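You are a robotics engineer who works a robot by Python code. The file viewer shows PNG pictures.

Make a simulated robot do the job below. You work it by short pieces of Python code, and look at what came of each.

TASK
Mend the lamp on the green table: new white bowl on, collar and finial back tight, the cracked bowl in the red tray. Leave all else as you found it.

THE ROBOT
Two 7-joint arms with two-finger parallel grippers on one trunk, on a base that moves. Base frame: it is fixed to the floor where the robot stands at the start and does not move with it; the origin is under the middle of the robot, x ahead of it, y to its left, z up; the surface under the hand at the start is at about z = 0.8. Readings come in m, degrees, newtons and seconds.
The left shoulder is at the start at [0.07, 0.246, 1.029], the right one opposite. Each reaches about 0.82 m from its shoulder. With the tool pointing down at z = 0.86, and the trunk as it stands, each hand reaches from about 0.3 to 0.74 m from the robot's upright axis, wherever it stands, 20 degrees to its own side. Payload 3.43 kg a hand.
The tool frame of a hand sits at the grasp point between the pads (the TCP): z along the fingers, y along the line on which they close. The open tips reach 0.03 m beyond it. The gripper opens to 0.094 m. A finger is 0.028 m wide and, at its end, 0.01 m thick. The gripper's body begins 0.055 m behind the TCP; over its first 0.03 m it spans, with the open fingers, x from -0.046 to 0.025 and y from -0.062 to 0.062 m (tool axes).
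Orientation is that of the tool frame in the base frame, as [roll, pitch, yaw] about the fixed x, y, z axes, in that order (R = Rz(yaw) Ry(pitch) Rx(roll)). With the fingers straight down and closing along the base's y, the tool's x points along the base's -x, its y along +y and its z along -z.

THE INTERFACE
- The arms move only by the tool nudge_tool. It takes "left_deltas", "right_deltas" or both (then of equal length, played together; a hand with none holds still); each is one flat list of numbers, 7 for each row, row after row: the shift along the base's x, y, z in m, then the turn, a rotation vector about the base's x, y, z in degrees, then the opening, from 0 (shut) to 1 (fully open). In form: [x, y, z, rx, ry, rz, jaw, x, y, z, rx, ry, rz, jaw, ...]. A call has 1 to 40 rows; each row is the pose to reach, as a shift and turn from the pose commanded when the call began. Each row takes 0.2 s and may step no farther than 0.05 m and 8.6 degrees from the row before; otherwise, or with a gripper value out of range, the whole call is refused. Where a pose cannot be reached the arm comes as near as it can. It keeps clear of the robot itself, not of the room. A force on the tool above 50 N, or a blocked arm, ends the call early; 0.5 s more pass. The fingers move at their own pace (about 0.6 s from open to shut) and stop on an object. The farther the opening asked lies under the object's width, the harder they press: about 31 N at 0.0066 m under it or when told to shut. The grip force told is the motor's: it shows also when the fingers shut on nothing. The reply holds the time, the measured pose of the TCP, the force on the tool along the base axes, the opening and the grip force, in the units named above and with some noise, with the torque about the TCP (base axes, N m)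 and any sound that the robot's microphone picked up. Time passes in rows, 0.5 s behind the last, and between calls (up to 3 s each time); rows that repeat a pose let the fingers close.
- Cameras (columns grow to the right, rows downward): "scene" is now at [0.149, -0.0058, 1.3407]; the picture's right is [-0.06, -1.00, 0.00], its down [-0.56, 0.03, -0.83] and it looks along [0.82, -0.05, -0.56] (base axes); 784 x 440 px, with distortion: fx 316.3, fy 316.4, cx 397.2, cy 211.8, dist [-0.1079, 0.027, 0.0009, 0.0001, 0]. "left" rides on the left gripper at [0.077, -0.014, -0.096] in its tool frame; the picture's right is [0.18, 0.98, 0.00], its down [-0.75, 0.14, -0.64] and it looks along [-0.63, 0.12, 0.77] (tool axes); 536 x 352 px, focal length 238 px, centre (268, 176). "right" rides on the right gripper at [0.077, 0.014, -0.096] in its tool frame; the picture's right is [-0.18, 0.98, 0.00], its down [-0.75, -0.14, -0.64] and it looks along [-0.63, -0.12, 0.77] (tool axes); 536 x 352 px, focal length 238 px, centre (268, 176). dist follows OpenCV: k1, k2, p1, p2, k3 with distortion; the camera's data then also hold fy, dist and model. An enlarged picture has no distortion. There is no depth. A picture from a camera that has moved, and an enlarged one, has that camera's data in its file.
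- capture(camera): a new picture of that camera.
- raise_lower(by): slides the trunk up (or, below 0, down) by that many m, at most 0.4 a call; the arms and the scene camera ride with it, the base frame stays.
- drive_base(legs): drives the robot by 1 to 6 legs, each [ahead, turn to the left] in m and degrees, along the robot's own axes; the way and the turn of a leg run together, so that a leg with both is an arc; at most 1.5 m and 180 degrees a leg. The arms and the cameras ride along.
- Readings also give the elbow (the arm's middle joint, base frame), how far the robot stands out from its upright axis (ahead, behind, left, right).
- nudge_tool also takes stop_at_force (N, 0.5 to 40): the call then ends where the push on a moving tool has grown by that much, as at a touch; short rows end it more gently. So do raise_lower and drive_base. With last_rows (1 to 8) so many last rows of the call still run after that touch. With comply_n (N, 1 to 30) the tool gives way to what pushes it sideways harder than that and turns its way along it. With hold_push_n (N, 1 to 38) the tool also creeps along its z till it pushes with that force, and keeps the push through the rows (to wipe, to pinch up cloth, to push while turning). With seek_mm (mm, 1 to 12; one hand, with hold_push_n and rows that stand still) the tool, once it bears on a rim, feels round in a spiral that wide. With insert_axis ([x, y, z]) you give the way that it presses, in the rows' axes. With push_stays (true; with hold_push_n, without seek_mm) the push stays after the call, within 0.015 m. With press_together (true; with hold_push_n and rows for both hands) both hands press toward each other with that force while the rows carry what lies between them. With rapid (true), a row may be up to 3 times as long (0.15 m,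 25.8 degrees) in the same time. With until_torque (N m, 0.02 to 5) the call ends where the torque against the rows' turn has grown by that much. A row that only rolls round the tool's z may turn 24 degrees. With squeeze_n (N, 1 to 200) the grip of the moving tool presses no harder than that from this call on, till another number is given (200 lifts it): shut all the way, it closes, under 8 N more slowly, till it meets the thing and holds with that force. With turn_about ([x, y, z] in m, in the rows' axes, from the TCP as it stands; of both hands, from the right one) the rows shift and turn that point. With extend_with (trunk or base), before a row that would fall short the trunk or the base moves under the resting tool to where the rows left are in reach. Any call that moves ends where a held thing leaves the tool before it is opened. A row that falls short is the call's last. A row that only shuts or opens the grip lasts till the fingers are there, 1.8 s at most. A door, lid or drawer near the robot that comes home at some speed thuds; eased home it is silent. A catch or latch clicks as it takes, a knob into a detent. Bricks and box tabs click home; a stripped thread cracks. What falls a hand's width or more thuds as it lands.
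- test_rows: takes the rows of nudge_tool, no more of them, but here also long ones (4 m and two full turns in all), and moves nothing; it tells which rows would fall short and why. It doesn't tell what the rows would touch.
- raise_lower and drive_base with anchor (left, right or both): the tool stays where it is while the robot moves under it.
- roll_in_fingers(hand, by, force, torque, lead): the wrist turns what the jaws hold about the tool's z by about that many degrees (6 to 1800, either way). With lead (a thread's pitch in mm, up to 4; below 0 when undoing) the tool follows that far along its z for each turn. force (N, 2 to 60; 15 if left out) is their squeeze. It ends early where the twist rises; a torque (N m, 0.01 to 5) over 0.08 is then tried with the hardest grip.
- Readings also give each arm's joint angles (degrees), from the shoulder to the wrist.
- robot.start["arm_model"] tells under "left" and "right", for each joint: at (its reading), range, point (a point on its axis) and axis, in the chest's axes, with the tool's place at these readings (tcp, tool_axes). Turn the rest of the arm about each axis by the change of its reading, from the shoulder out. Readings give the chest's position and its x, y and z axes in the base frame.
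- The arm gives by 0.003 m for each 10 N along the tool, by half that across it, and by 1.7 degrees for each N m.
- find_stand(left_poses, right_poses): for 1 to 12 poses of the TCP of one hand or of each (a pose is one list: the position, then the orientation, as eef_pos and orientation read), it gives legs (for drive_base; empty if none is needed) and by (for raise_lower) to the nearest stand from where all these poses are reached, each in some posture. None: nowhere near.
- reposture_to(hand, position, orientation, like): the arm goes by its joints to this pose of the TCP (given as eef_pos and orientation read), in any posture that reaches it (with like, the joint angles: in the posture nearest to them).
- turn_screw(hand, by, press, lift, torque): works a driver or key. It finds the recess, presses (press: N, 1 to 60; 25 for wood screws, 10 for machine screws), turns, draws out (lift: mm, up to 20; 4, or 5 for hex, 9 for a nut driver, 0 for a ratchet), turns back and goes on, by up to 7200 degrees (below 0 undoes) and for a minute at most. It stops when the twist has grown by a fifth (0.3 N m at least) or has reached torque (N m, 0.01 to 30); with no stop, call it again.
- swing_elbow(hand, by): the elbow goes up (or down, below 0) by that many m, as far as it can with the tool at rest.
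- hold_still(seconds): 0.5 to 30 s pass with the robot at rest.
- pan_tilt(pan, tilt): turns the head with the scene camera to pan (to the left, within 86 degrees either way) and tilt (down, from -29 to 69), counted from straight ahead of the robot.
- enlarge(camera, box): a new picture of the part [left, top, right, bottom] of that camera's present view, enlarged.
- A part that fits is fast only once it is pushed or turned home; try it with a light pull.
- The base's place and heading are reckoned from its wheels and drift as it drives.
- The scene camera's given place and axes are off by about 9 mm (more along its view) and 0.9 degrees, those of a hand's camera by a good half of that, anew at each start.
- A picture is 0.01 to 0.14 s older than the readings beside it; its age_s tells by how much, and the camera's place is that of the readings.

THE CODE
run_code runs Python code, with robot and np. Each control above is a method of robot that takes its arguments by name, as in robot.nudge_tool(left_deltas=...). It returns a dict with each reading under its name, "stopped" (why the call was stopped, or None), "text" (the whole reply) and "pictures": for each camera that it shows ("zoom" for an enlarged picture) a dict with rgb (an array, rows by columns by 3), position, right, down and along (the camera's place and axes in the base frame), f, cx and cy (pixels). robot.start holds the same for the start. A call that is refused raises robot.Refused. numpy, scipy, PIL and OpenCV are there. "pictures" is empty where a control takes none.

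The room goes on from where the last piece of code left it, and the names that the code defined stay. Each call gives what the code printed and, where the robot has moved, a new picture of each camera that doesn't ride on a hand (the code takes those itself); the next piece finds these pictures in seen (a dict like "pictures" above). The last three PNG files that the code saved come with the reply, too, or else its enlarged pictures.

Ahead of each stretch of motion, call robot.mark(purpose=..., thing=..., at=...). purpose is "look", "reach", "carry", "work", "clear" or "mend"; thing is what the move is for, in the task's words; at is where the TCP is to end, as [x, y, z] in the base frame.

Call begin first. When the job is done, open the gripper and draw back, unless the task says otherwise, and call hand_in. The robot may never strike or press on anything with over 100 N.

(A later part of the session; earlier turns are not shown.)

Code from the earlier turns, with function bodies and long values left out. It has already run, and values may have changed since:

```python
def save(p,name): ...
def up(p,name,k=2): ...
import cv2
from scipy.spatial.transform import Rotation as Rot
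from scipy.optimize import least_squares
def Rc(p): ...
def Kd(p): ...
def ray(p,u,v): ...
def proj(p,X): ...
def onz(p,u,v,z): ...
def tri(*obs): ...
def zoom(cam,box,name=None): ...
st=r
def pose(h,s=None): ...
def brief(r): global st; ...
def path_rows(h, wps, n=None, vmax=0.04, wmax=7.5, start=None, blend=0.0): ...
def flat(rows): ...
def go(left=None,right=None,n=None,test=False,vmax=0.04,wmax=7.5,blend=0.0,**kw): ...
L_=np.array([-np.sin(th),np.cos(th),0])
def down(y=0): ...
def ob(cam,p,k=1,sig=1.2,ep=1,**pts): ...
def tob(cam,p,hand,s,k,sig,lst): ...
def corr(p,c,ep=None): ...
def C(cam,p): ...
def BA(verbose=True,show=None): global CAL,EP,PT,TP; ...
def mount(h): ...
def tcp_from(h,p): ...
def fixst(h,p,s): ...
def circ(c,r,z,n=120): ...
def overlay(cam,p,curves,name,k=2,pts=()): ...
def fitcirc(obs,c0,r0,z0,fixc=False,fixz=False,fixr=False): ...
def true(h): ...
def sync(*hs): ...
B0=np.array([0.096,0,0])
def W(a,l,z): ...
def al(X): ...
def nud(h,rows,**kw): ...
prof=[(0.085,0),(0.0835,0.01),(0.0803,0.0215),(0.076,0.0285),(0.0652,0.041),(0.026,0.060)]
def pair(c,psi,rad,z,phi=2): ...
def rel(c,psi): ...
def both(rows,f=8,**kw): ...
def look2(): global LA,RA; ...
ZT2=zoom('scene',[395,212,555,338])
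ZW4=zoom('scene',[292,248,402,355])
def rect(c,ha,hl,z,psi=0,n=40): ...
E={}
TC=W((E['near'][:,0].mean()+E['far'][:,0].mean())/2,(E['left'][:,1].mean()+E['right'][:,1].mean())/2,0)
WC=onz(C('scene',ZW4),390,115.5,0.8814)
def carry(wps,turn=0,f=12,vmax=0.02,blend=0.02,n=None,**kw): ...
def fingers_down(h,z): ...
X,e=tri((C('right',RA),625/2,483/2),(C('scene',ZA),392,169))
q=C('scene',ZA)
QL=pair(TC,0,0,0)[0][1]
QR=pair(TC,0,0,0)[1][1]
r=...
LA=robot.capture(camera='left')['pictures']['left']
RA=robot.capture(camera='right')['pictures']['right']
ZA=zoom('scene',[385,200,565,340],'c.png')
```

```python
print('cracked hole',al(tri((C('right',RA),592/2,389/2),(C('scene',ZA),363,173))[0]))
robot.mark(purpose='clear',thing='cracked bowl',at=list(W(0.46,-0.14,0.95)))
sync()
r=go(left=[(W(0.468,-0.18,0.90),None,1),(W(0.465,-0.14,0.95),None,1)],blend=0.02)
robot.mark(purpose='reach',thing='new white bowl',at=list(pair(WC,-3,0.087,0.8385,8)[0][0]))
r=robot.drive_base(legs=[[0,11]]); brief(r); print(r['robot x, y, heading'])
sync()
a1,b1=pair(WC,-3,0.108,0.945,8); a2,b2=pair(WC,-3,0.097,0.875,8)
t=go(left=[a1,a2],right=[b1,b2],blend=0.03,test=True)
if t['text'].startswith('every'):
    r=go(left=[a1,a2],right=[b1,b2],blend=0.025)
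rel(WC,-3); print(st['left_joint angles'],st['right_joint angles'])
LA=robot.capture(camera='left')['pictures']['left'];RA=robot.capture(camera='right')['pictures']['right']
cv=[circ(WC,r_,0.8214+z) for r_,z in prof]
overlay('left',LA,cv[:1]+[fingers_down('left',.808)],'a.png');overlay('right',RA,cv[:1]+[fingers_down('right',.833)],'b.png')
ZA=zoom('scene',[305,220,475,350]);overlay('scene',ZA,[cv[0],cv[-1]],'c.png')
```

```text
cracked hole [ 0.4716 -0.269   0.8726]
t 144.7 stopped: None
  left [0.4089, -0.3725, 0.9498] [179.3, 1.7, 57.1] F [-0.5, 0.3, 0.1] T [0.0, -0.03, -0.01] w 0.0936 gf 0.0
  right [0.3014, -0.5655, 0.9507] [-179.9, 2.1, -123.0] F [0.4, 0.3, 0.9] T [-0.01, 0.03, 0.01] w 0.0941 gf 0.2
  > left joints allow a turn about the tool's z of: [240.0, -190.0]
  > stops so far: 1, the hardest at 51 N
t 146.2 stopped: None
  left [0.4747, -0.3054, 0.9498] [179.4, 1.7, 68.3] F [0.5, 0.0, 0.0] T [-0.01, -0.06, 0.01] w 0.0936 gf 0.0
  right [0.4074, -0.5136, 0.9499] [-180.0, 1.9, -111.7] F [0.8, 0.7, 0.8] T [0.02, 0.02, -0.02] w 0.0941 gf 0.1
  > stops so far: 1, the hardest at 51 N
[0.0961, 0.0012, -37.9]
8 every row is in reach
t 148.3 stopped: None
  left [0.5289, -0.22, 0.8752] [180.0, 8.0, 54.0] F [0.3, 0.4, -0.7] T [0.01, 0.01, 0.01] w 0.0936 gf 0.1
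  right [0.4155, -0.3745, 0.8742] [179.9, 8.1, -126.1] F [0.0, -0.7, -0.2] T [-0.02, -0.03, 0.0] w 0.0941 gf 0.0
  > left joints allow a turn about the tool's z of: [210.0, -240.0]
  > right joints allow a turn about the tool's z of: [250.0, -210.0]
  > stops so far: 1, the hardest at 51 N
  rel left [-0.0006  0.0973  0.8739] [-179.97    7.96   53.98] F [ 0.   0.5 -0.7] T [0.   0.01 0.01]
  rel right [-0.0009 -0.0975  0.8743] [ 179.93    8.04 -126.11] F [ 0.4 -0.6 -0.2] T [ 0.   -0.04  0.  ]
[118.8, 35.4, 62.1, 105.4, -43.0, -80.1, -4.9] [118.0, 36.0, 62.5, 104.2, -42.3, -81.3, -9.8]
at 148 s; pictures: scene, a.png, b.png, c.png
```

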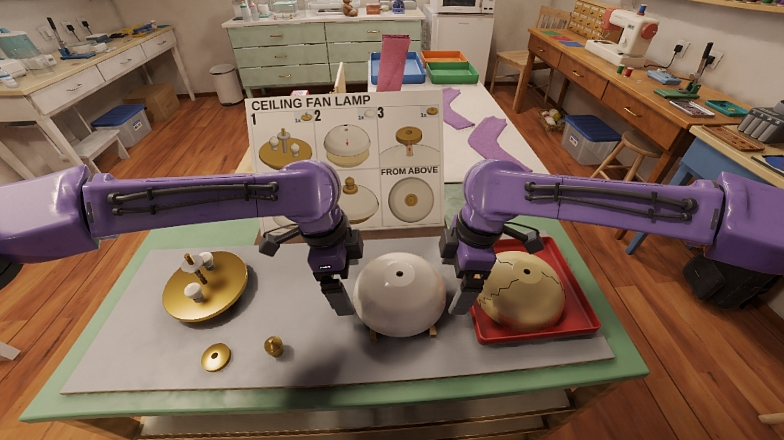

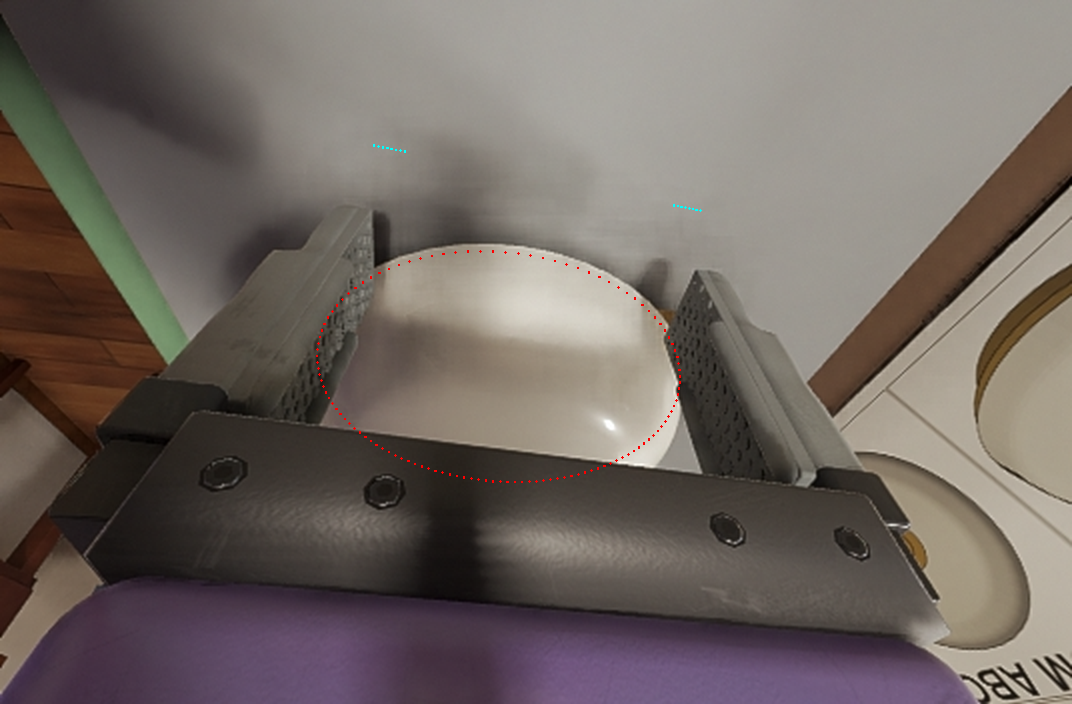

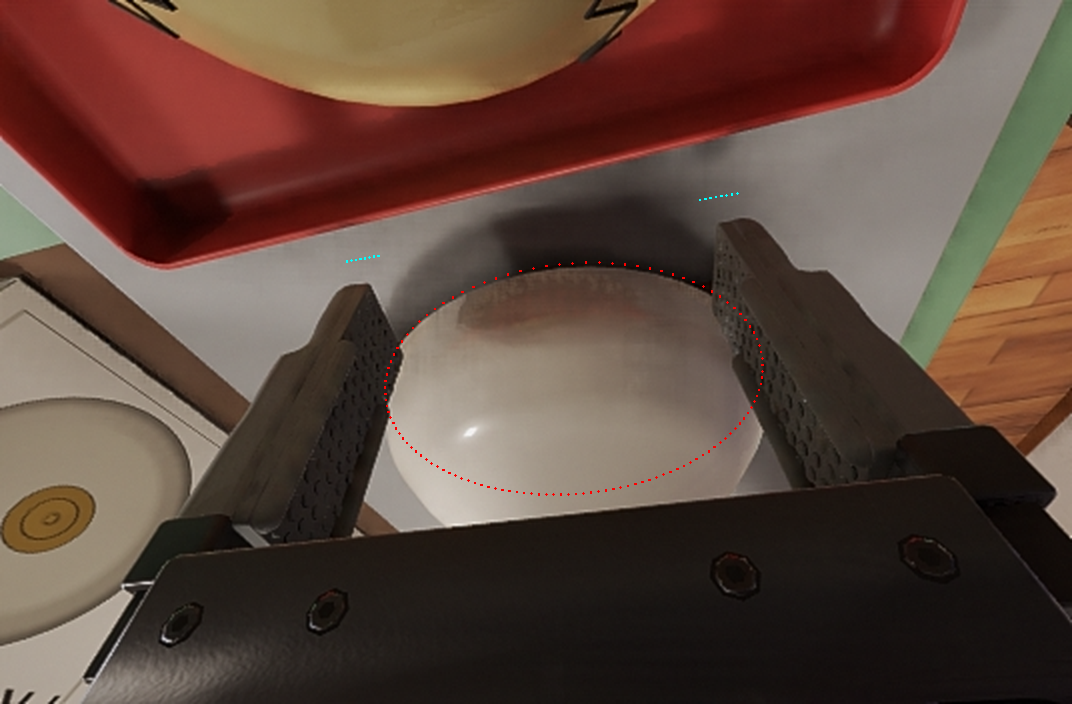

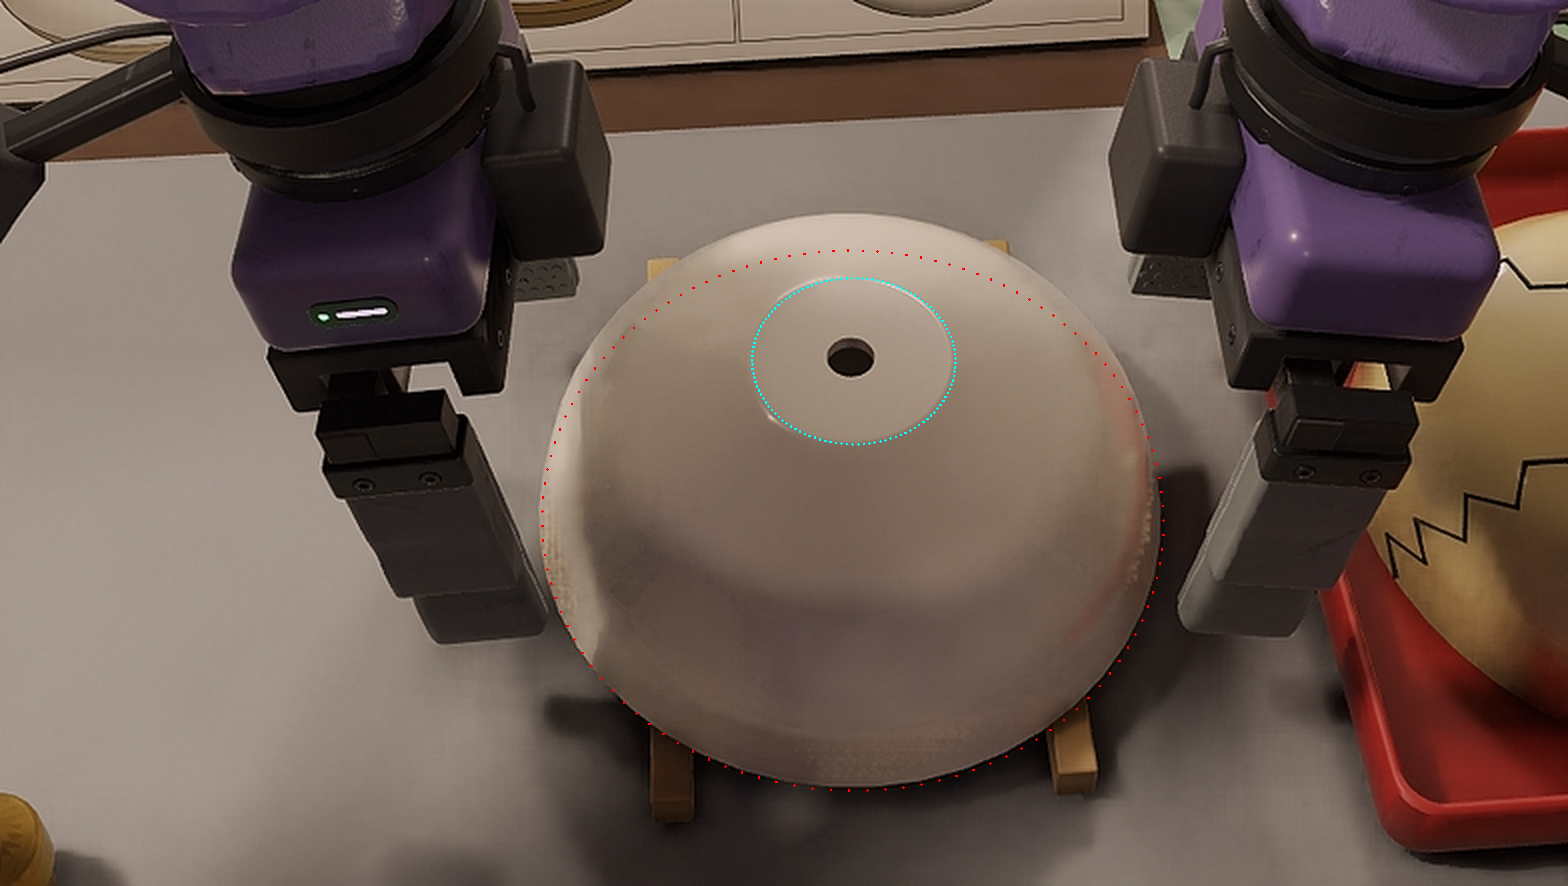

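```python
x,e=fitcirc([('left',LA,2,[(490,243),(400,257),(600,268),(660,315)]),('right',RA,2,[(590,267),(500,280),(420,328),(690,286)])],WC,.085,.822,fixr=True); print(x,e)
h=onz(C('scene',ZA),425.2,178.5,0.882); print(h,WC)
WC=np.array([*((x[:2]+h[:2])/2),0])
a2,b2=pair(WC,-3,0.0945,0.852,8); a3,b3=pair(WC,-3,0.0905,0.8385,8)
r=go(left=[a2,a3],right=[b2,b3],n=9,stop_at_force=6)
rel(WC,-3)
look2(); ZA=zoom('scene',[305,230,485,360],'c.png')
```

```text
[ 0.4745 -0.2949  0.085   0.8202] 0.0002871020299779249
[ 0.4732 -0.2964  0.882 ] [ 0.4728 -0.2971  0.8814]
t 150.8 stopped: None
  left [0.5259, -0.2243, 0.8402] [180.0, 8.0, 54.1] F [0.2, -0.4, 3.3] T [0.08, 0.09, 0.0] w 0.0936 gf 0.0
  right [0.4209, -0.3682, 0.8413] [-180.0, 8.0, -126.1] F [-0.4, 0.0, 2.2] T [-0.08, -0.07, -0.03] w 0.094 gf 0.0
  > left joints allow a turn about the tool's z of: [180.0, -240.0]
  > right joints allow a turn about the tool's z of: [250.0, -180.0]
  > stops so far: 1, the hardest at 51 N
  rel left [0.0006 0.0898 0.8407] [179.92   8.01  53.95] F [ 0.4 -0.2  3.3] T [0.01 0.12 0.  ]
  rel right [ 0.0017 -0.0909  0.8409] [ 179.92    8.01 -126.05] F [-0.3 -0.2  2.2] T [-0.02 -0.1  -0.03]
at 151 s; pictures: scene, a.png, b.png, c.png
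```

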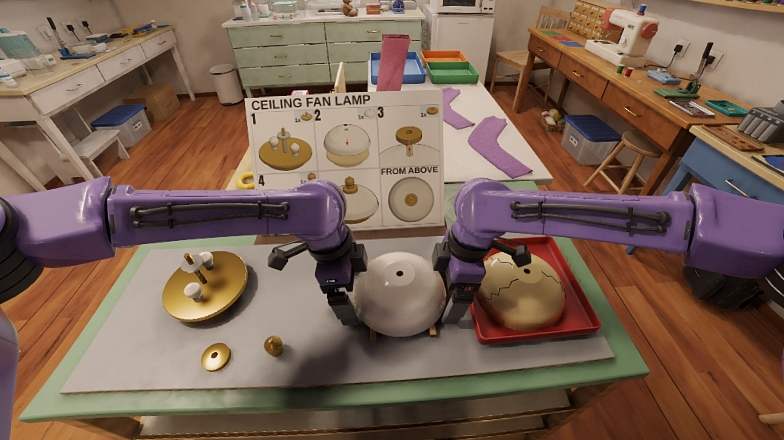

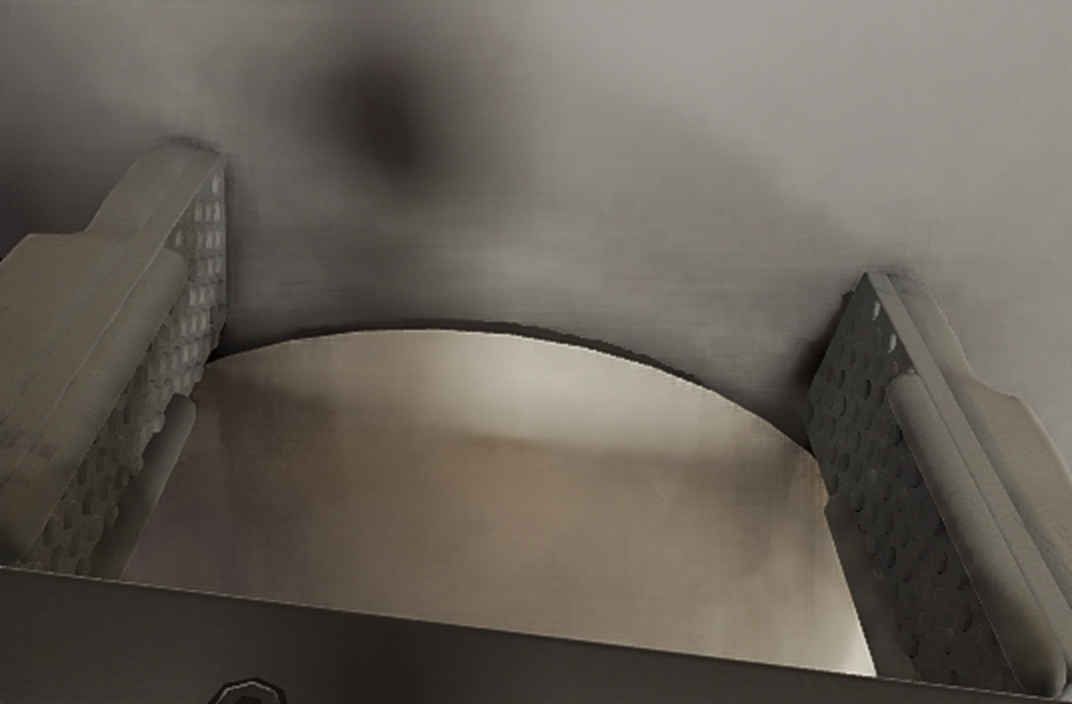

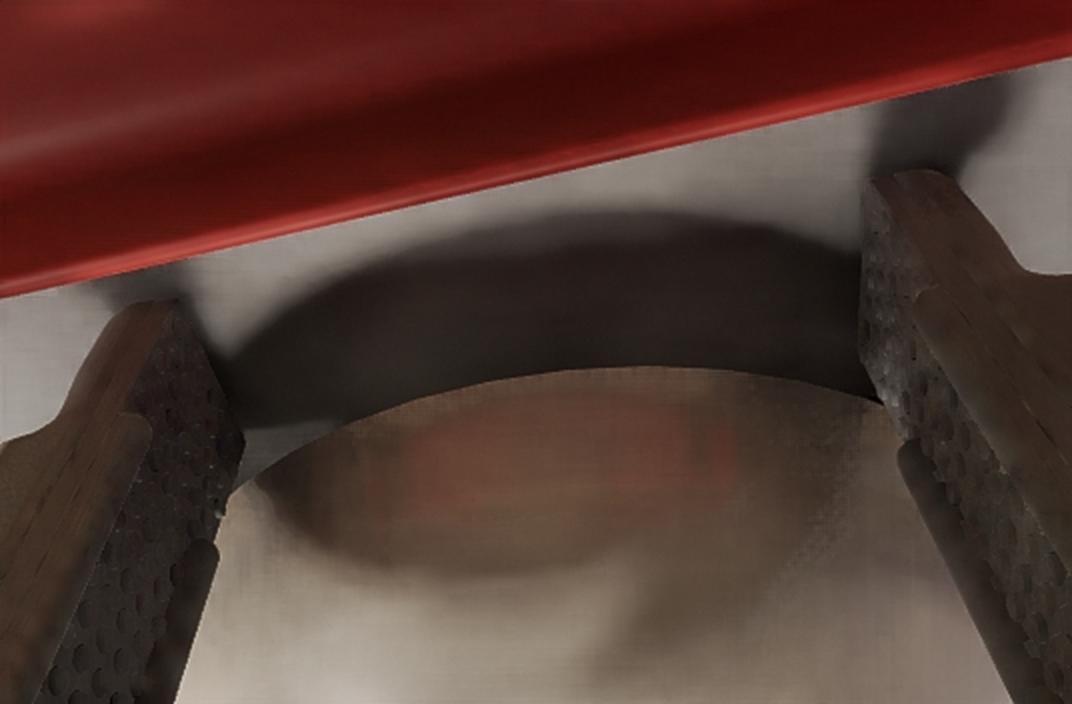

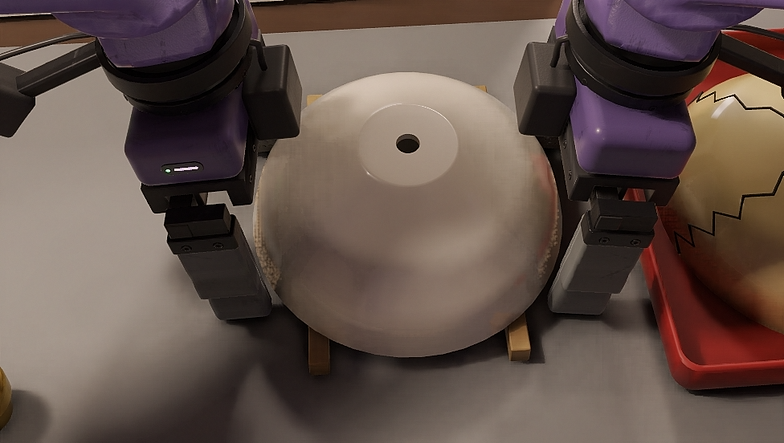

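```python
r=both([[0,0,0.0015]]+[[0,0,0.002]]*4,f=8); rel(WC,-3)
if not r['stopped']:
    r=both([[0,0,0]]*3,f=15); rel(WC,-3)
look2(); LA0,RA0=LA,RA
if not r['stopped']:
    robot.mark(purpose='carry',thing='new white bowl',at=[0.70,0.085,0.858])
    r=both([[0,0,z] for z in (0,0,0.001,0.003,0.006,0.009,0.012,0.014)],f=20); rel(WC,-3)
look2(); ZA=zoom('scene',[305,230,485,360],'c.png')
```

```text
t 151.9 stopped: None
  left [0.5247, -0.2268, 0.8419] [-179.9, 7.8, 54.0] F [2.7, 4.9, 0.1] T [0.11, -0.02, 0.03] w 0.0936 gf 0.1
  right [0.4228, -0.3654, 0.8407] [179.9, 7.8, -126.6] F [-3.2, -5.3, -0.2] T [-0.12, 0.02, -0.27] w 0.0941 gf 0.0
  > left_mean force: [1.17, 3.43, 0.39]
  > right_mean force: [-1.68, -3.26, 0.22]
  > left joints allow a turn about the tool's z of: [190.0, -240.0]
  > right joints allow a turn about the tool's z of: [240.0, -210.0]
  > stops so far: 1, the hardest at 51 N
  rel left [-0.0004  0.0867  0.8429] [-179.86    7.67   54.04] F [-0.7  5.6  0.1] T [0.1  0.05 0.03]
  rel right [ 0.0017 -0.0861  0.8409] [ 179.96    7.73 -126.73] F [ 0.5 -6.2 -0.2] T [-0.11 -0.05 -0.27]
t 152.7 stopped: None
  left [0.5245, -0.2272, 0.8419] [-179.8, 7.4, 54.1] F [7.4, 13.1, 3.1] T [0.34, 0.01, 0.02] w 0.0936 gf 0.0
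  right [0.424, -0.3648, 0.8404] [-180.0, 7.4, -126.9] F [-6.4, -11.3, -0.9] T [-0.23, 0.13, -0.29] w 0.0941 gf 0.1
  > left_mean force: [5.08, 10.08, 1.93]
  > right_mean force: [-5.3, -9.04, 0.61]
  > left joints allow a turn about the tool's z of: [190.0, -240.0]
  > right joints allow a turn about the tool's z of: [240.0, -210.0]
  > stops so far: 1, the hardest at 51 N
  rel left [0.0005 0.0861 0.8411] [-179.82    7.29   54.13] F [-1.7 14.9  3.1] T [0.27 0.21 0.02]
  rel right [ 0.0008 -0.085   0.8405] [-179.87    7.36 -126.85] F [  1.5 -12.9  -0.9] T [-0.26 -0.03 -0.29]
t 154.7 stopped: None
  left [0.5243, -0.2281, 0.8533] [-179.9, 6.8, 54.2] F [10.7, 17.1, -0.9] T [0.37, -0.21, 0.06] w 0.0936 gf 0.0
  right [0.425, -0.3655, 0.8544] [-180.0, 7.0, -126.8] F [-11.0, -16.2, -0.3] T [-0.36, 0.2, -0.26] w 0.0941 gf 0.0
  > left joints allow a turn about the tool's z of: [210.0, -240.0]
  > right joints allow a turn about the tool's z of: [240.0, -210.0]
  > stops so far: 1, the hardest at 51 N
  rel left [-0.0004  0.0851  0.8519] [-179.83    6.77   54.1 ] F [-1.4 20.1 -0.9] T [0.42 0.05 0.06]
  rel right [ 0.0026 -0.0857  0.8532] [ 179.98    6.97 -126.75] F [  0.6 -19.6  -0.3] T [-0.41 -0.05 -0.26]
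at 155 s; pictures: scene, a.png, b.png, c.png
```

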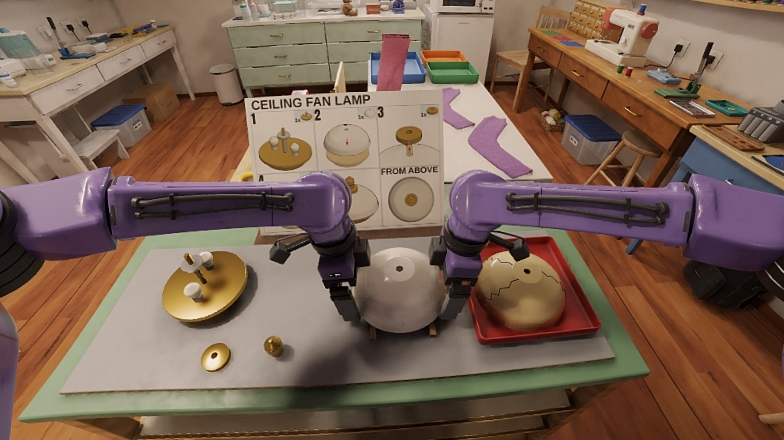

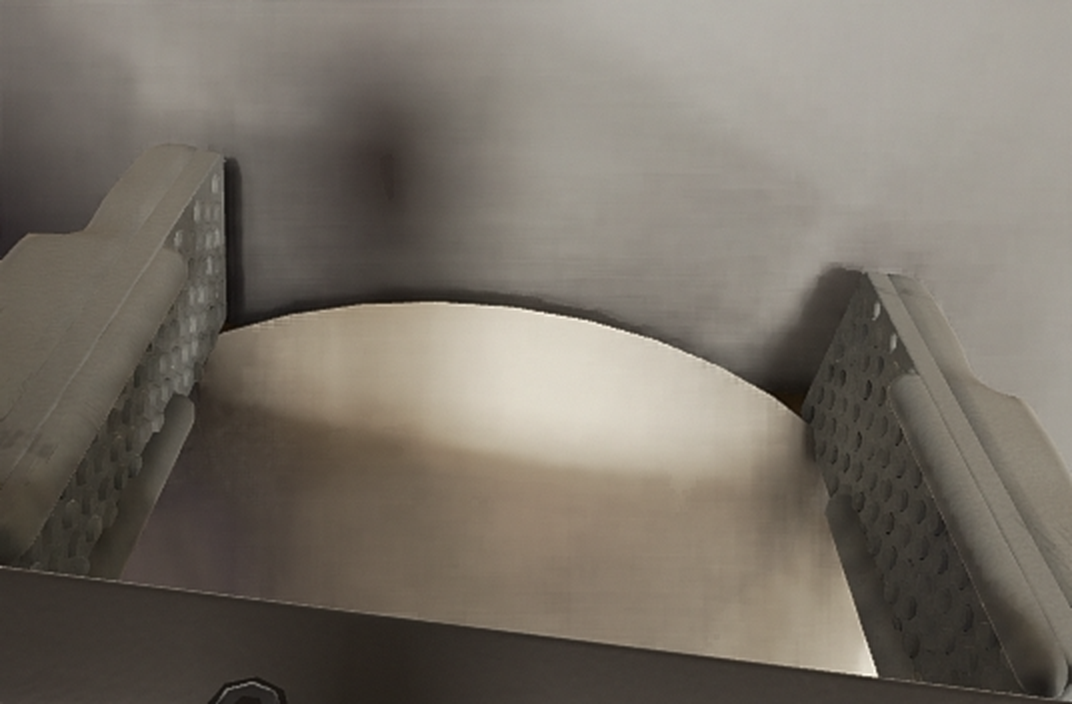

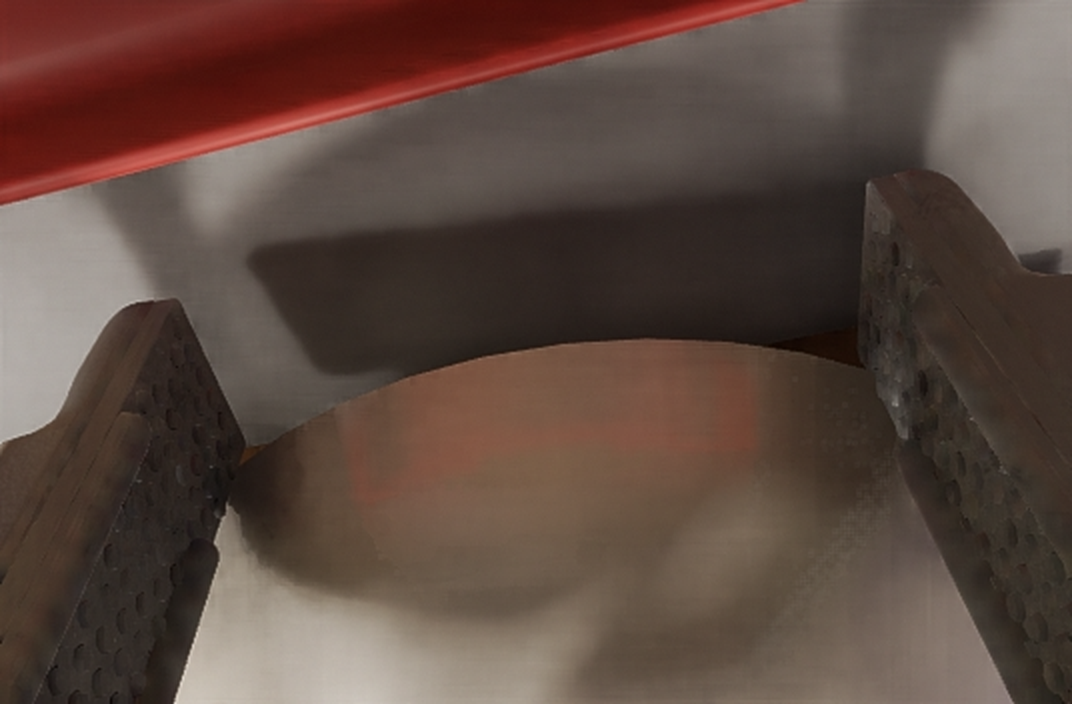

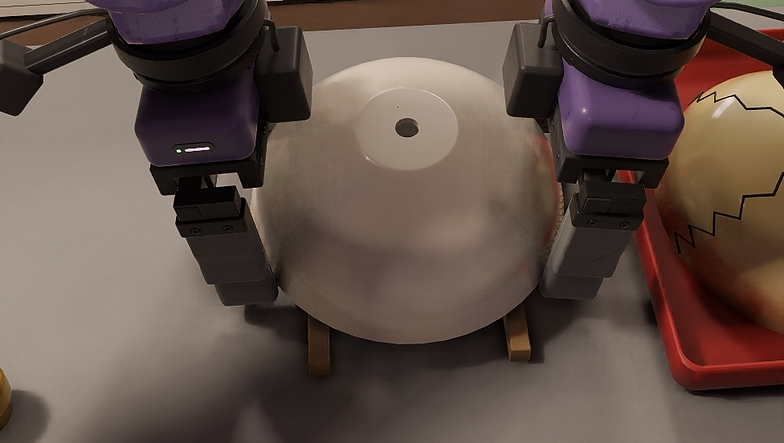

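```python
def rimv(p,cols,lo,hi):
    g=cv2.GaussianBlur(np.asarray(p['rgb']).astype(float),(0,0),0.8); out=[]
    for c in cols:
        e=np.abs(np.diff(g[lo:hi,c-2:c+3].mean(1),axis=0)).sum(1); i=int(np.argmax(e)); 
        out.append(lo+i+1+(0.5*(e[i-1]-e[i+1])/(e[i-1]-2*e[i]+e[i+1]) if 0<i<len(e)-1 else 0))
    return np.round(out,1)
def rims(l=None,r_=None): print('rim L',rimv(l or LA,(130,220,300),140,180),rimv(l or LA,(380,),180,215),'R',rimv(r_ or RA,(160,),190,220),rimv(r_ or RA,(240,320,400),160,195))
rims(LA0,RA0);rims()
sync(); mid=(pose('left')[0]+pose('right')[0])/2
u=mid-B0;u[2]=0;print(np.linalg.norm(u));u/=np.linalg.norm(u)
r=carry([mid+u*0.09+[0,0,0.03]],f=20,n=26)
rel(WC+u*0.09,-3)
look2(); rims(); ZA=zoom('scene',[305,180,485,320],'c.png')
```

```text
rim L [161.7 151.9 162.8] [195.6] R [207.4] [179.6 170.1 177. ]
rim L [161.1 150.9 162. ] [194.8] R [206.7] [178.8 169.6 176.1]
0.480887172882319
t 160.3 stopped: None
  left [0.5951, -0.2834, 0.8841] [-179.9, 6.7, 54.1] F [10.9, 16.9, -1.5] T [0.39, -0.19, -0.01] w 0.0936 gf 0.1
  right [0.4958, -0.4209, 0.8839] [-180.0, 6.9, -126.8] F [-10.9, -17.3, -1.2] T [-0.41, 0.16, -0.19] w 0.0941 gf 0.1
  > left joints allow a turn about the tool's z of: [200.0, -230.0]
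  > right joints allow a turn about the tool's z of: [240.0, -190.0]
  > stops so far: 1, the hardest at 51 N
  rel left [0.0007 0.086  0.8844] [-179.88    6.64   54.15] F [-1.1 20.1 -1.5] T [ 0.43  0.08 -0.01]
  rel right [ 0.0026 -0.0856  0.8823] [ 179.96    6.87 -126.74] F [  1.4 -20.4  -1.2] T [-0.43 -0.11 -0.19]
rim L [160.9 150.9 161.9] [194.6] R [206.6] [178.5 169.1 176. ]
at 160 s; pictures: scene, a.png, b.png, c.png
```

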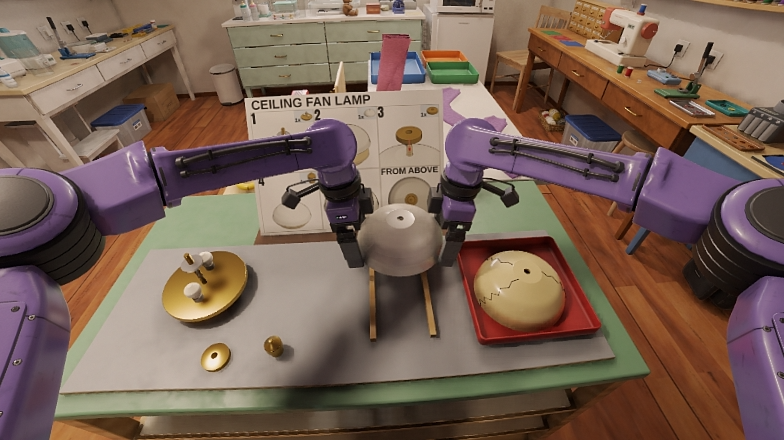

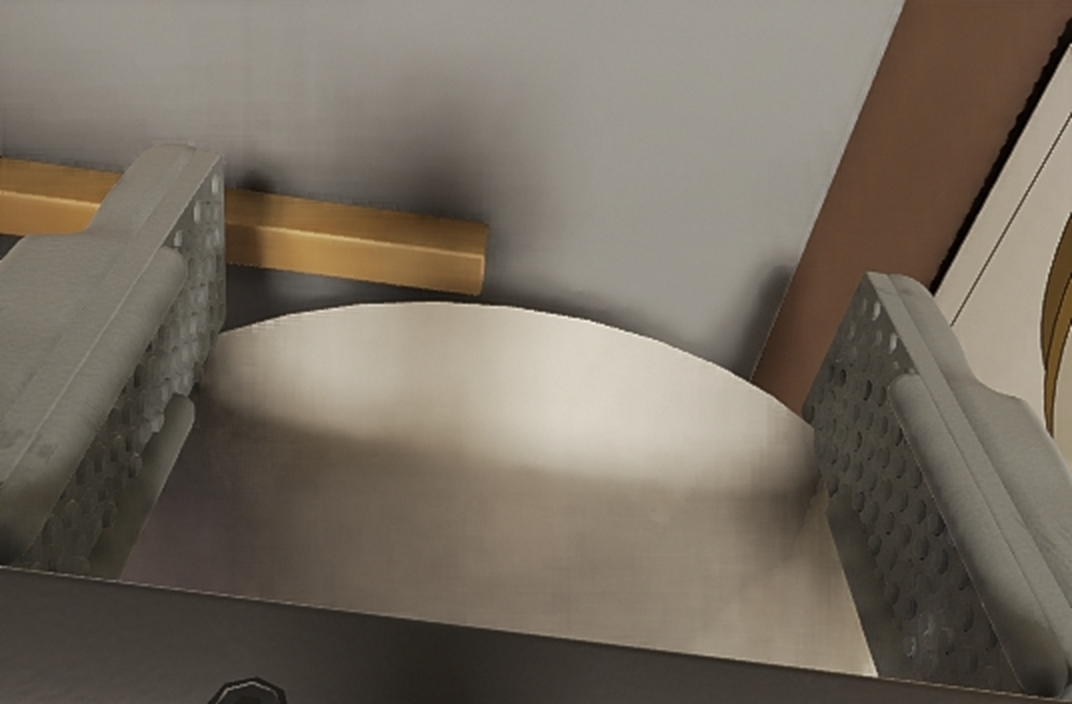

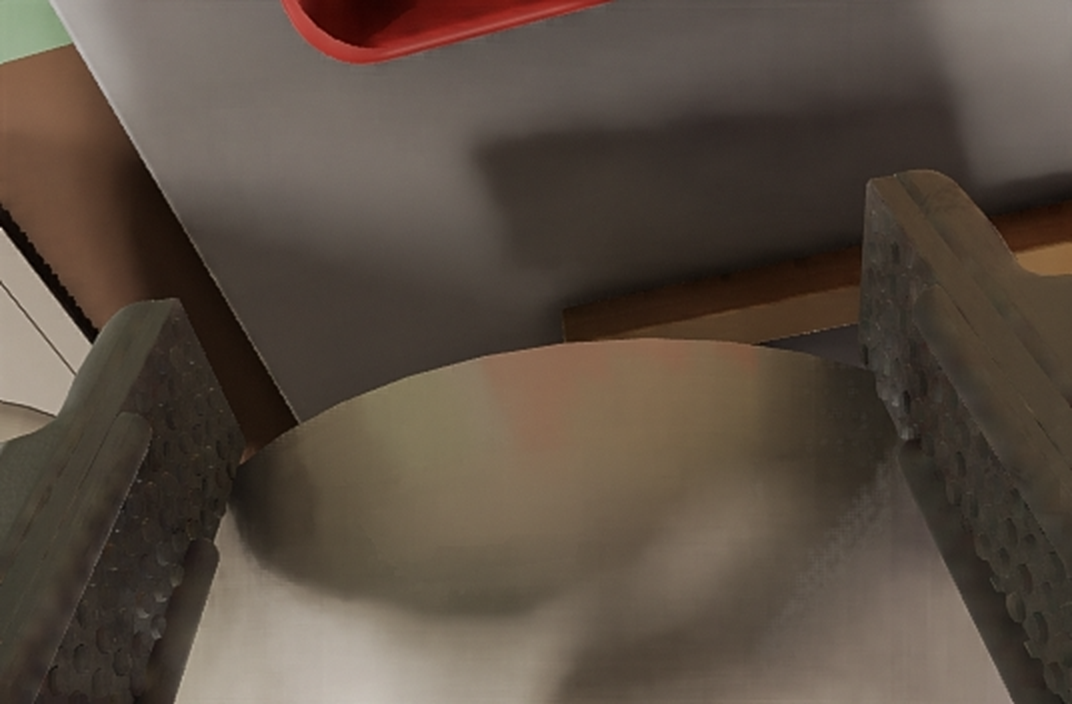

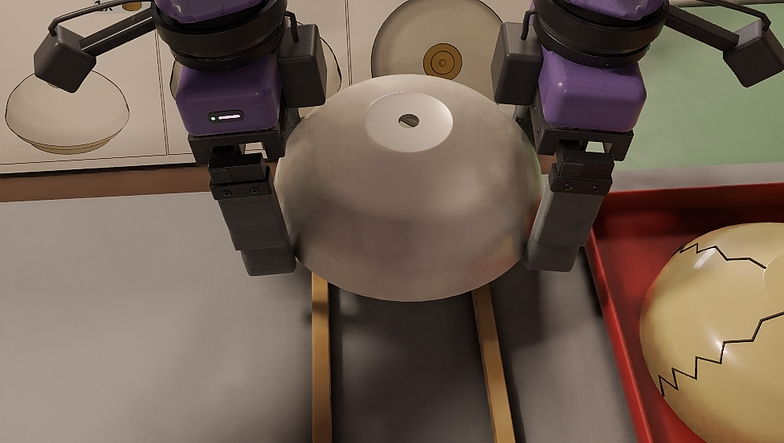

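```python
ZBase2=zoom('scene',[150,240,262,330]); up(ZBase2,'a.png')
```

```text
at 160 s; pictures: a.png
```

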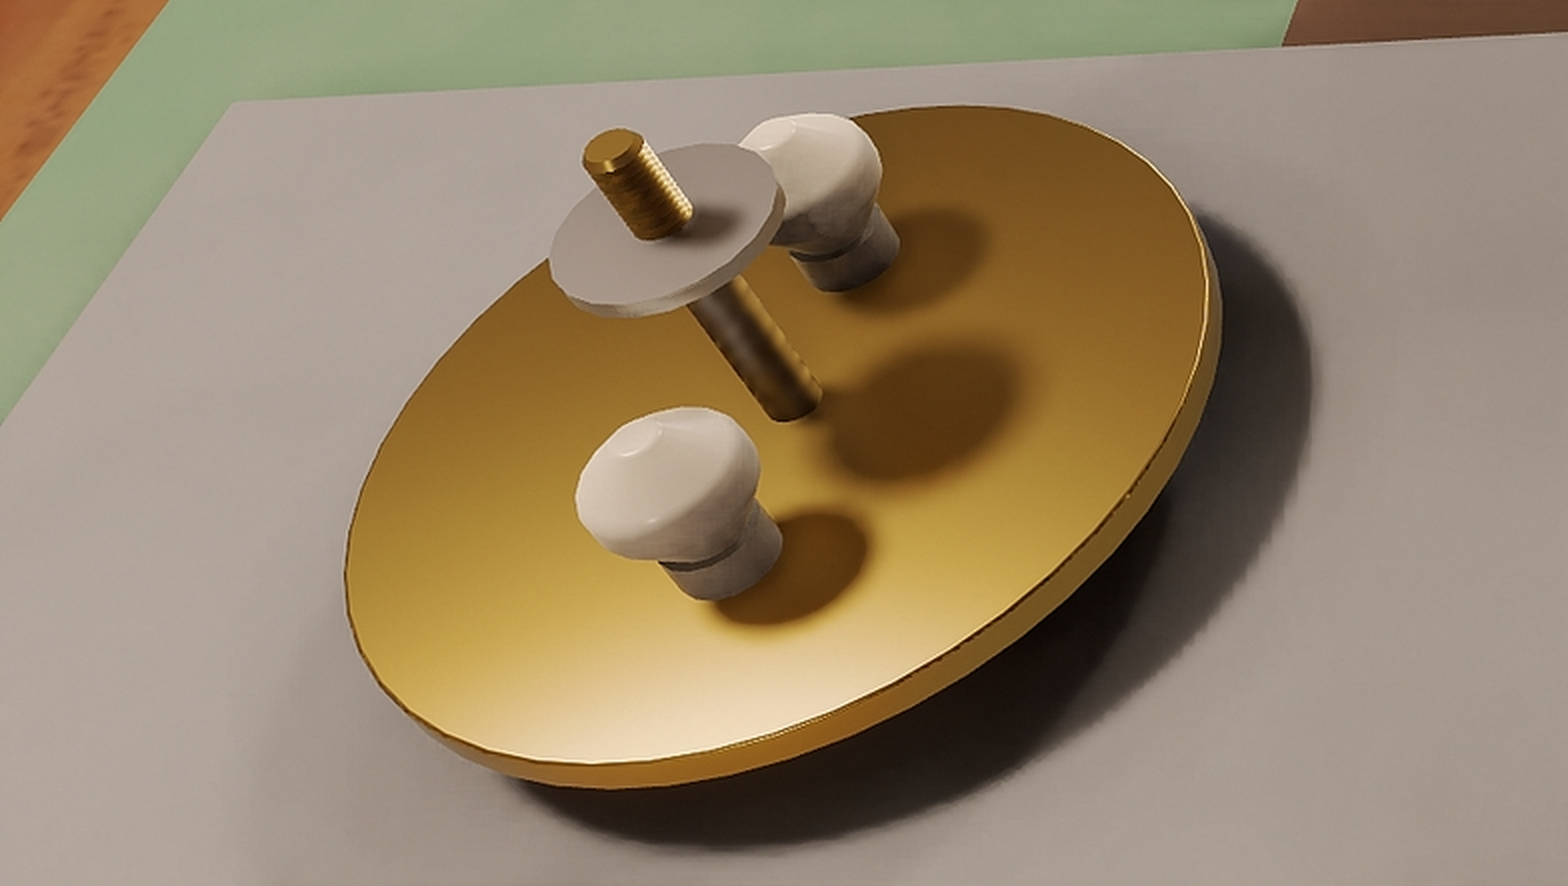

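```python
RD=onz(C('scene',ZBase2),611/2,146/2,0.918); print('rod',RD)
print('plate top',fitcirc([('scene',ZBase2,2,[(346,575),(600,762),(800,722),(1000,620),(1150,470),(1208,270),(1100,130),(950,105),(450,345),(420,715)])],RD,.08,.833,fixc=True))
print('plate bottom',fitcirc([('scene',ZBase2,2,[(620,789),(800,750),(1000,650),(1160,500),(1222,310)])],RD,.08,.826,fixc=True))
print('washer',fitcirc([('scene',ZBase2,2,[(550,258),(620,305),(778,192),(710,144)])],RD,.02,.894,fixc=True))
mid=(pose('left')[0]+pose('right')[0])/2; b=np.array(st['robot x, y, heading'][:2])
turn=np.degrees(np.arctan2(*(RD[:2]-b)[::-1])-np.arctan2(*(mid[:2]-b)[::-1])); print(turn)
r=robot.raise_lower(by=0.085); brief(r); look2(); rims()
if not r['stopped'] and np.linalg.norm(r['left_contact_force'])>14:
    r=robot.drive_base(legs=[[0,float(turn/1.015)]]); brief(r); print(r['robot x, y, heading'])
    look2(); rims()
rel(RD,35)
ZA=zoom('scene',[300,190,500,320],'c.png')
```

```text
rod [ 0.6983 -0.0078  0.918 ]
plate top (array([ 0.6983, -0.0078,  0.0775,  0.8393]), 0.0004335540302557224)
plate bottom (array([ 0.6983, -0.0078,  0.078 ,  0.832 ]), 0.0005258790100733203)
washer (array([ 0.6983, -0.0078,  0.0189,  0.8961]), 0.00011543142148227164)
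37.27122957287065
t 162.0 stopped: None
  left [0.5951, -0.2837, 0.9684] [-179.8, 6.7, 54.1] F [10.3, 17.4, -2.9] T [0.42, -0.17, 0.0] w 0.0936 gf 0.1
  right [0.4958, -0.4207, 0.9674] [-180.0, 6.9, -126.8] F [-10.4, -17.0, -1.9] T [-0.36, 0.19, -0.19] w 0.0941 gf 0.0
  > stops so far: 1, the hardest at 51 N
rim L [160.9 150.9 161.9] [195.] R [207.1] [178.9 169.7 161. ]
t 170.4 stopped: None
  left [0.666, 0.0777, 0.9696] [-179.9, 6.8, 91.3] F [-1.9, 20.7, -2.3] T [0.39, 0.09, -0.03] w 0.0936 gf 0.2
  right [0.6689, -0.0924, 0.9684] [180.0, 6.9, -89.4] F [1.7, -18.8, -1.8] T [-0.42, -0.08, -0.18] w 0.0941 gf 0.1
  > stops so far: 1, the hardest at 51 N
[0.094, 0.0001, -0.6]
rim L [161.2 151.  162.1] [195.2] R [207.3] [178.2 169.  176.1]
  rel left [-0.0297  0.0883  0.9684] [-179.85    6.82   91.4 ] F [-1.2 20.8 -2.3] T [ 0.39  0.08 -0.03]
  rel right [-0.0312 -0.0833  0.9679] [179.98   6.82 -89.36] F [  1.  -18.8  -1.8] T [-0.42 -0.07 -0.18]
at 170 s; pictures: scene, a.png, b.png, c.png
```

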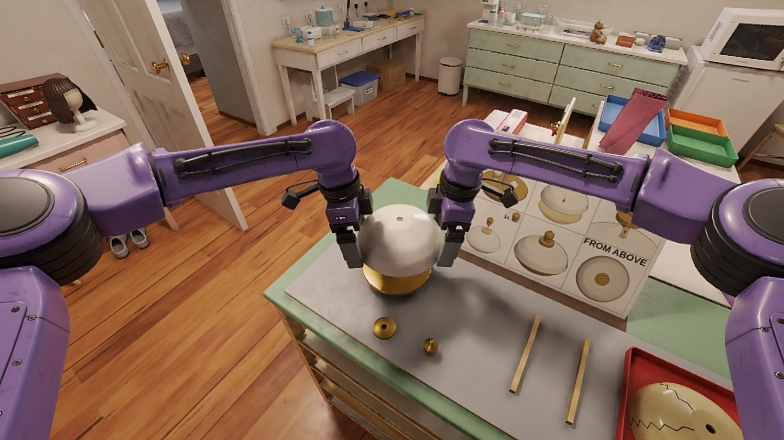

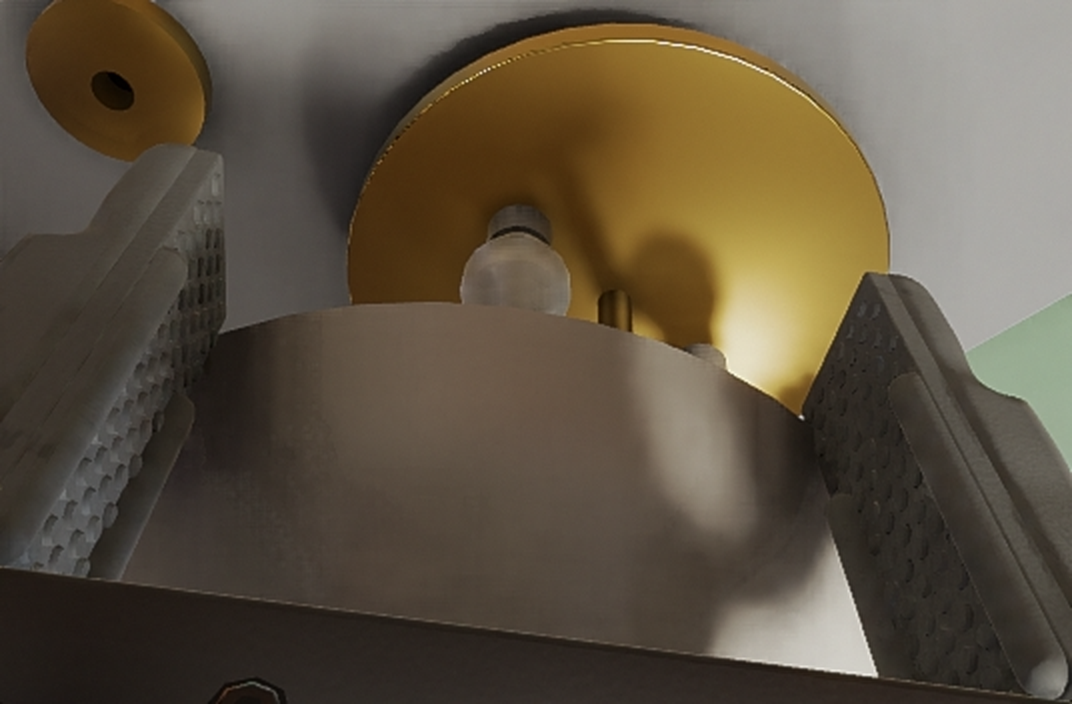

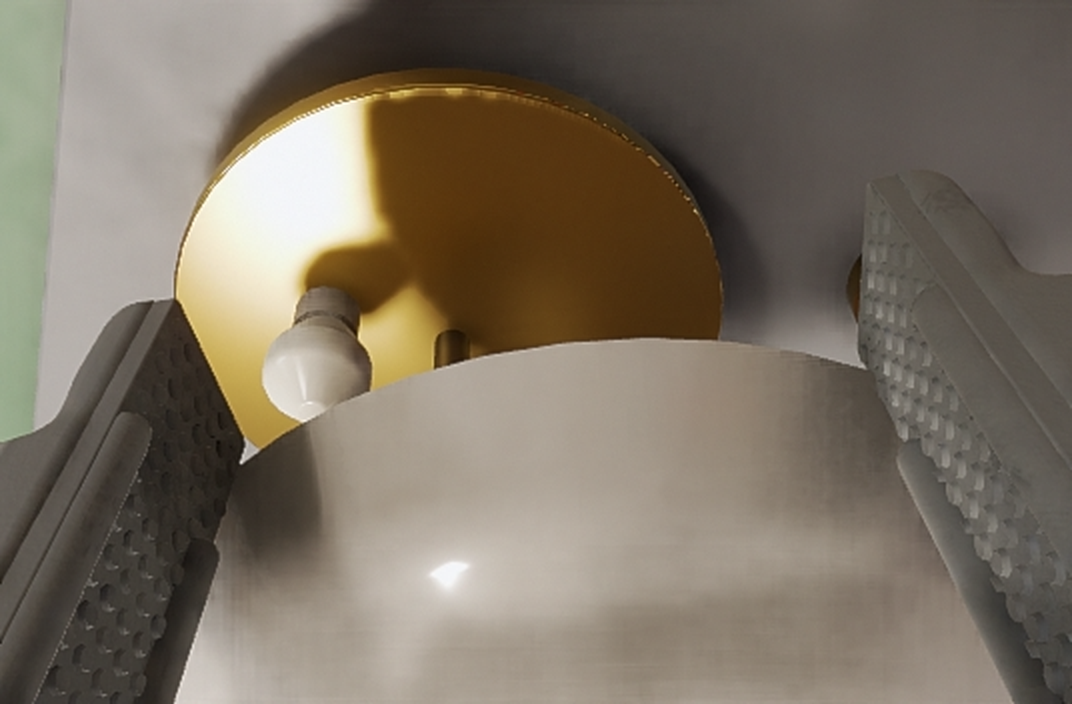

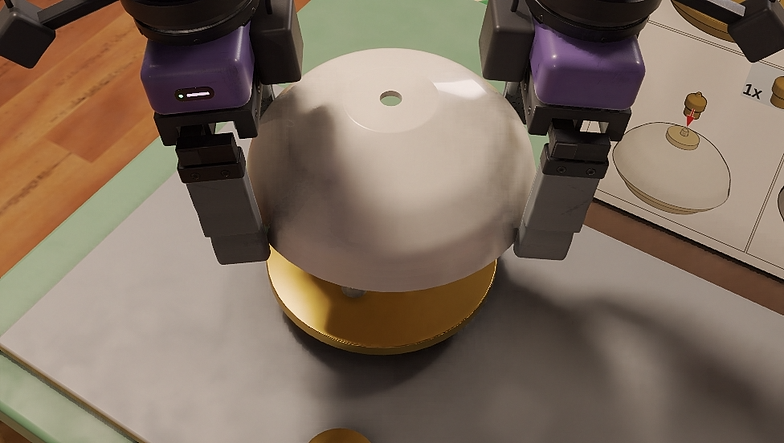

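```python
from scipy.ndimage import map_coordinates
def edges(cam,p,c,r_,z,span,win=4,n=40,keep=None):
    q=C(cam,p); a0=np.arctan2(*(q['position'][:2]-c[:2])[::-1]); a=a0+np.radians(np.linspace(-span,span,n))
    f=lambda a:proj(q,np.c_[c[0]+r_*np.cos(a),c[1]+r_*np.sin(a),np.full(len(a),z)])
    U=f(a);T=f(a+1e-3)-U;T/=np.linalg.norm(T,axis=1)[:,None];N=np.c_[-T[:,1],T[:,0]]
    g=np.log(cv2.GaussianBlur(np.asarray(p['rgb']).astype(float),(0,0),0.7)+12); s=np.arange(-win,win+.01,.25); out=[]
    for u,t,nn in zip(U,T,N):
        if not(win<u[0]<g.shape[1]-win and win<u[1]<g.shape[0]-win): continue
        if keep and not keep(*u): continue
        pts=u+s[:,None,None]*nn+np.arange(-2,3)[None,:,None]*t-0.5
        v=np.stack([map_coordinates(g[...,k],[pts[...,1],pts[...,0]],order=1,mode='nearest').mean(1) for k in range(3)],1)
        e=np.linalg.norm(v[4:]-v[:-4],axis=1); i=int(np.argmax(e))
        if 0<i<len(e)-1 and e[i]>0.04: out.append(tuple(u+s[i+2]*nn))
    return out
def fitc(obs,c,r_,z,fixr=True,fixz=False):
    rs=[ray(C(cam,p),u,v) for cam,p,l in obs for u,v in l]; O=np.array([x[0] for x in rs]);D=np.array([x[1] for x in rs])
    def f(x):
        X=O+D*((x[3]-O[:,2])/D[:,2])[:,None]
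        return np.r_[np.linalg.norm(X[:,:2]-x[:2],axis=1)-x[2]]
    def full(y):
        x=[y[0],y[1],r_ if fixr else y[2],z if fixz else y[3]]; return np.array(x)
    s=least_squares(lambda y:f(full(y)),[c[0],c[1],r_,z],loss='cauchy',f_scale=0.0004)
    return full(s.x),float(np.median(np.abs(s.fun))),len(rs)
def track(views,c,r_,z,span,win=4,it=2,**kw):
    x=np.array([c[0],c[1],r_,z])
    for k in range(it):
        obs=[(cam,p,edges(cam,p,x,x[2],x[3],sp if sp else span,win if k==0 else 2.5)) for cam,p,sp in views]
        x,e,n=fitc(obs,x,x[2],x[3],**kw)
    return x,e,n
print('plate bottom',fitcirc([('left',LA,2,[(630,22),(500,48),(400,117),(760,54),(830,106)]),('right',RA,2,[(440,68),(300,98),(220,163),(570,92),(660,155)]),('scene',ZA,1,[(380,355),(320,342),(450,338)])],RD,.078,.832))
xp,_=fitcirc([('left',LA,2,[(630,22),(500,48),(400,117),(760,54),(830,106)]),('right',RA,2,[(440,68),(300,98),(220,163),(570,92),(660,155)]),('scene',ZA,1,[(380,355),(320,342),(450,338)])],RD,.078,.832,fixr=True)
xb,_=fitcirc([('left',LA,2,[(260,322),(440,302),(600,324),(760,390)]),('right',RA,2,[(320,414),(480,357),(640,338),(800,352)]),('scene',ZA,1,[(392,292),(320,278),(465,277)])],RD,.085,.948,fixr=True)
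print(xp,xb)
V=[('left',LA,0),('right',RA,0),('scene',ZA,0)]
xp,e,n=track(V,xp,.078,xp[3],60);print('plate',xp,e,n, track(V,xp,.078,xp[3],60,fixr=False))
for v in V: print(v[0],track([v],xp,.078,xp[3],60,fixz=True))
V=[('left',LA,27),('right',RA,27),('scene',ZA,55)]
xb,e,n=track(V,xb,.085,xb[3],0);print('bowl',xb,e,n,track(V,xb,.085,xb[3],0,fixr=False))
for v in V: print(v[0],track([v],xb,.085,xb[3],0,fixz=True))
print('hole',onz(C('scene',ZA),391,98.5,xb[3]+0.061),'mid',(pose('left')[0]+pose('right')[0])/2)
print('rod foot',fitcirc([('left',LA,2,[(615,289),(598,303),(632,303)]),('right',RA,2,[(452,329),(435,342),(470,342)])],xp,.005,xp[3]+.007,fixr=True))
```

```text
plate bottom (array([ 0.7009, -0.001 ,  0.0797,  0.8308]), 0.000540621089184406)
[ 0.7013 -0.0009  0.078   0.8263] [ 0.6686 -0.0061  0.085   0.9484]
plate [ 0.7005 -0.001   0.078   0.8264] 0.00018663976975328428 88 (array([ 0.7011, -0.0011,  0.0795,  0.8304]), 0.00028108197299669957, 100)
left (array([ 0.7004, -0.001 ,  0.078 ,  0.8264]), 9.338121270359434e-05, 39)
right (array([ 0.7006, -0.0011,  0.078 ,  0.8264]), 0.00023281996541313354, 37)
scene (array([0.7027, 0.0002, 0.078 , 0.8264]), 8.957694012652617e-05, 37)
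bowl [ 0.6684 -0.0061  0.085   0.9483] 0.00016944852908472308 115 (array([ 0.6684, -0.0061,  0.084 ,  0.9469]), 0.0001394305018622491, 114)
left (array([ 0.668 , -0.0062,  0.085 ,  0.9483]), 8.910380486230884e-05, 35)
right (array([ 0.668 , -0.0062,  0.085 ,  0.9483]), 8.063113429156166e-05, 39)
scene (array([ 0.6686, -0.0055,  0.085 ,  0.9483]), 7.941635030304928e-05, 38)
hole [ 0.6669 -0.0054  1.0093] mid [ 0.6678 -0.0063  0.9681]
rod foot (array([ 0.7008, -0.0009,  0.005 ,  0.8355]), 0.00017625808967580397)
at 170 s; pictures: none, as the robot has not moved
```

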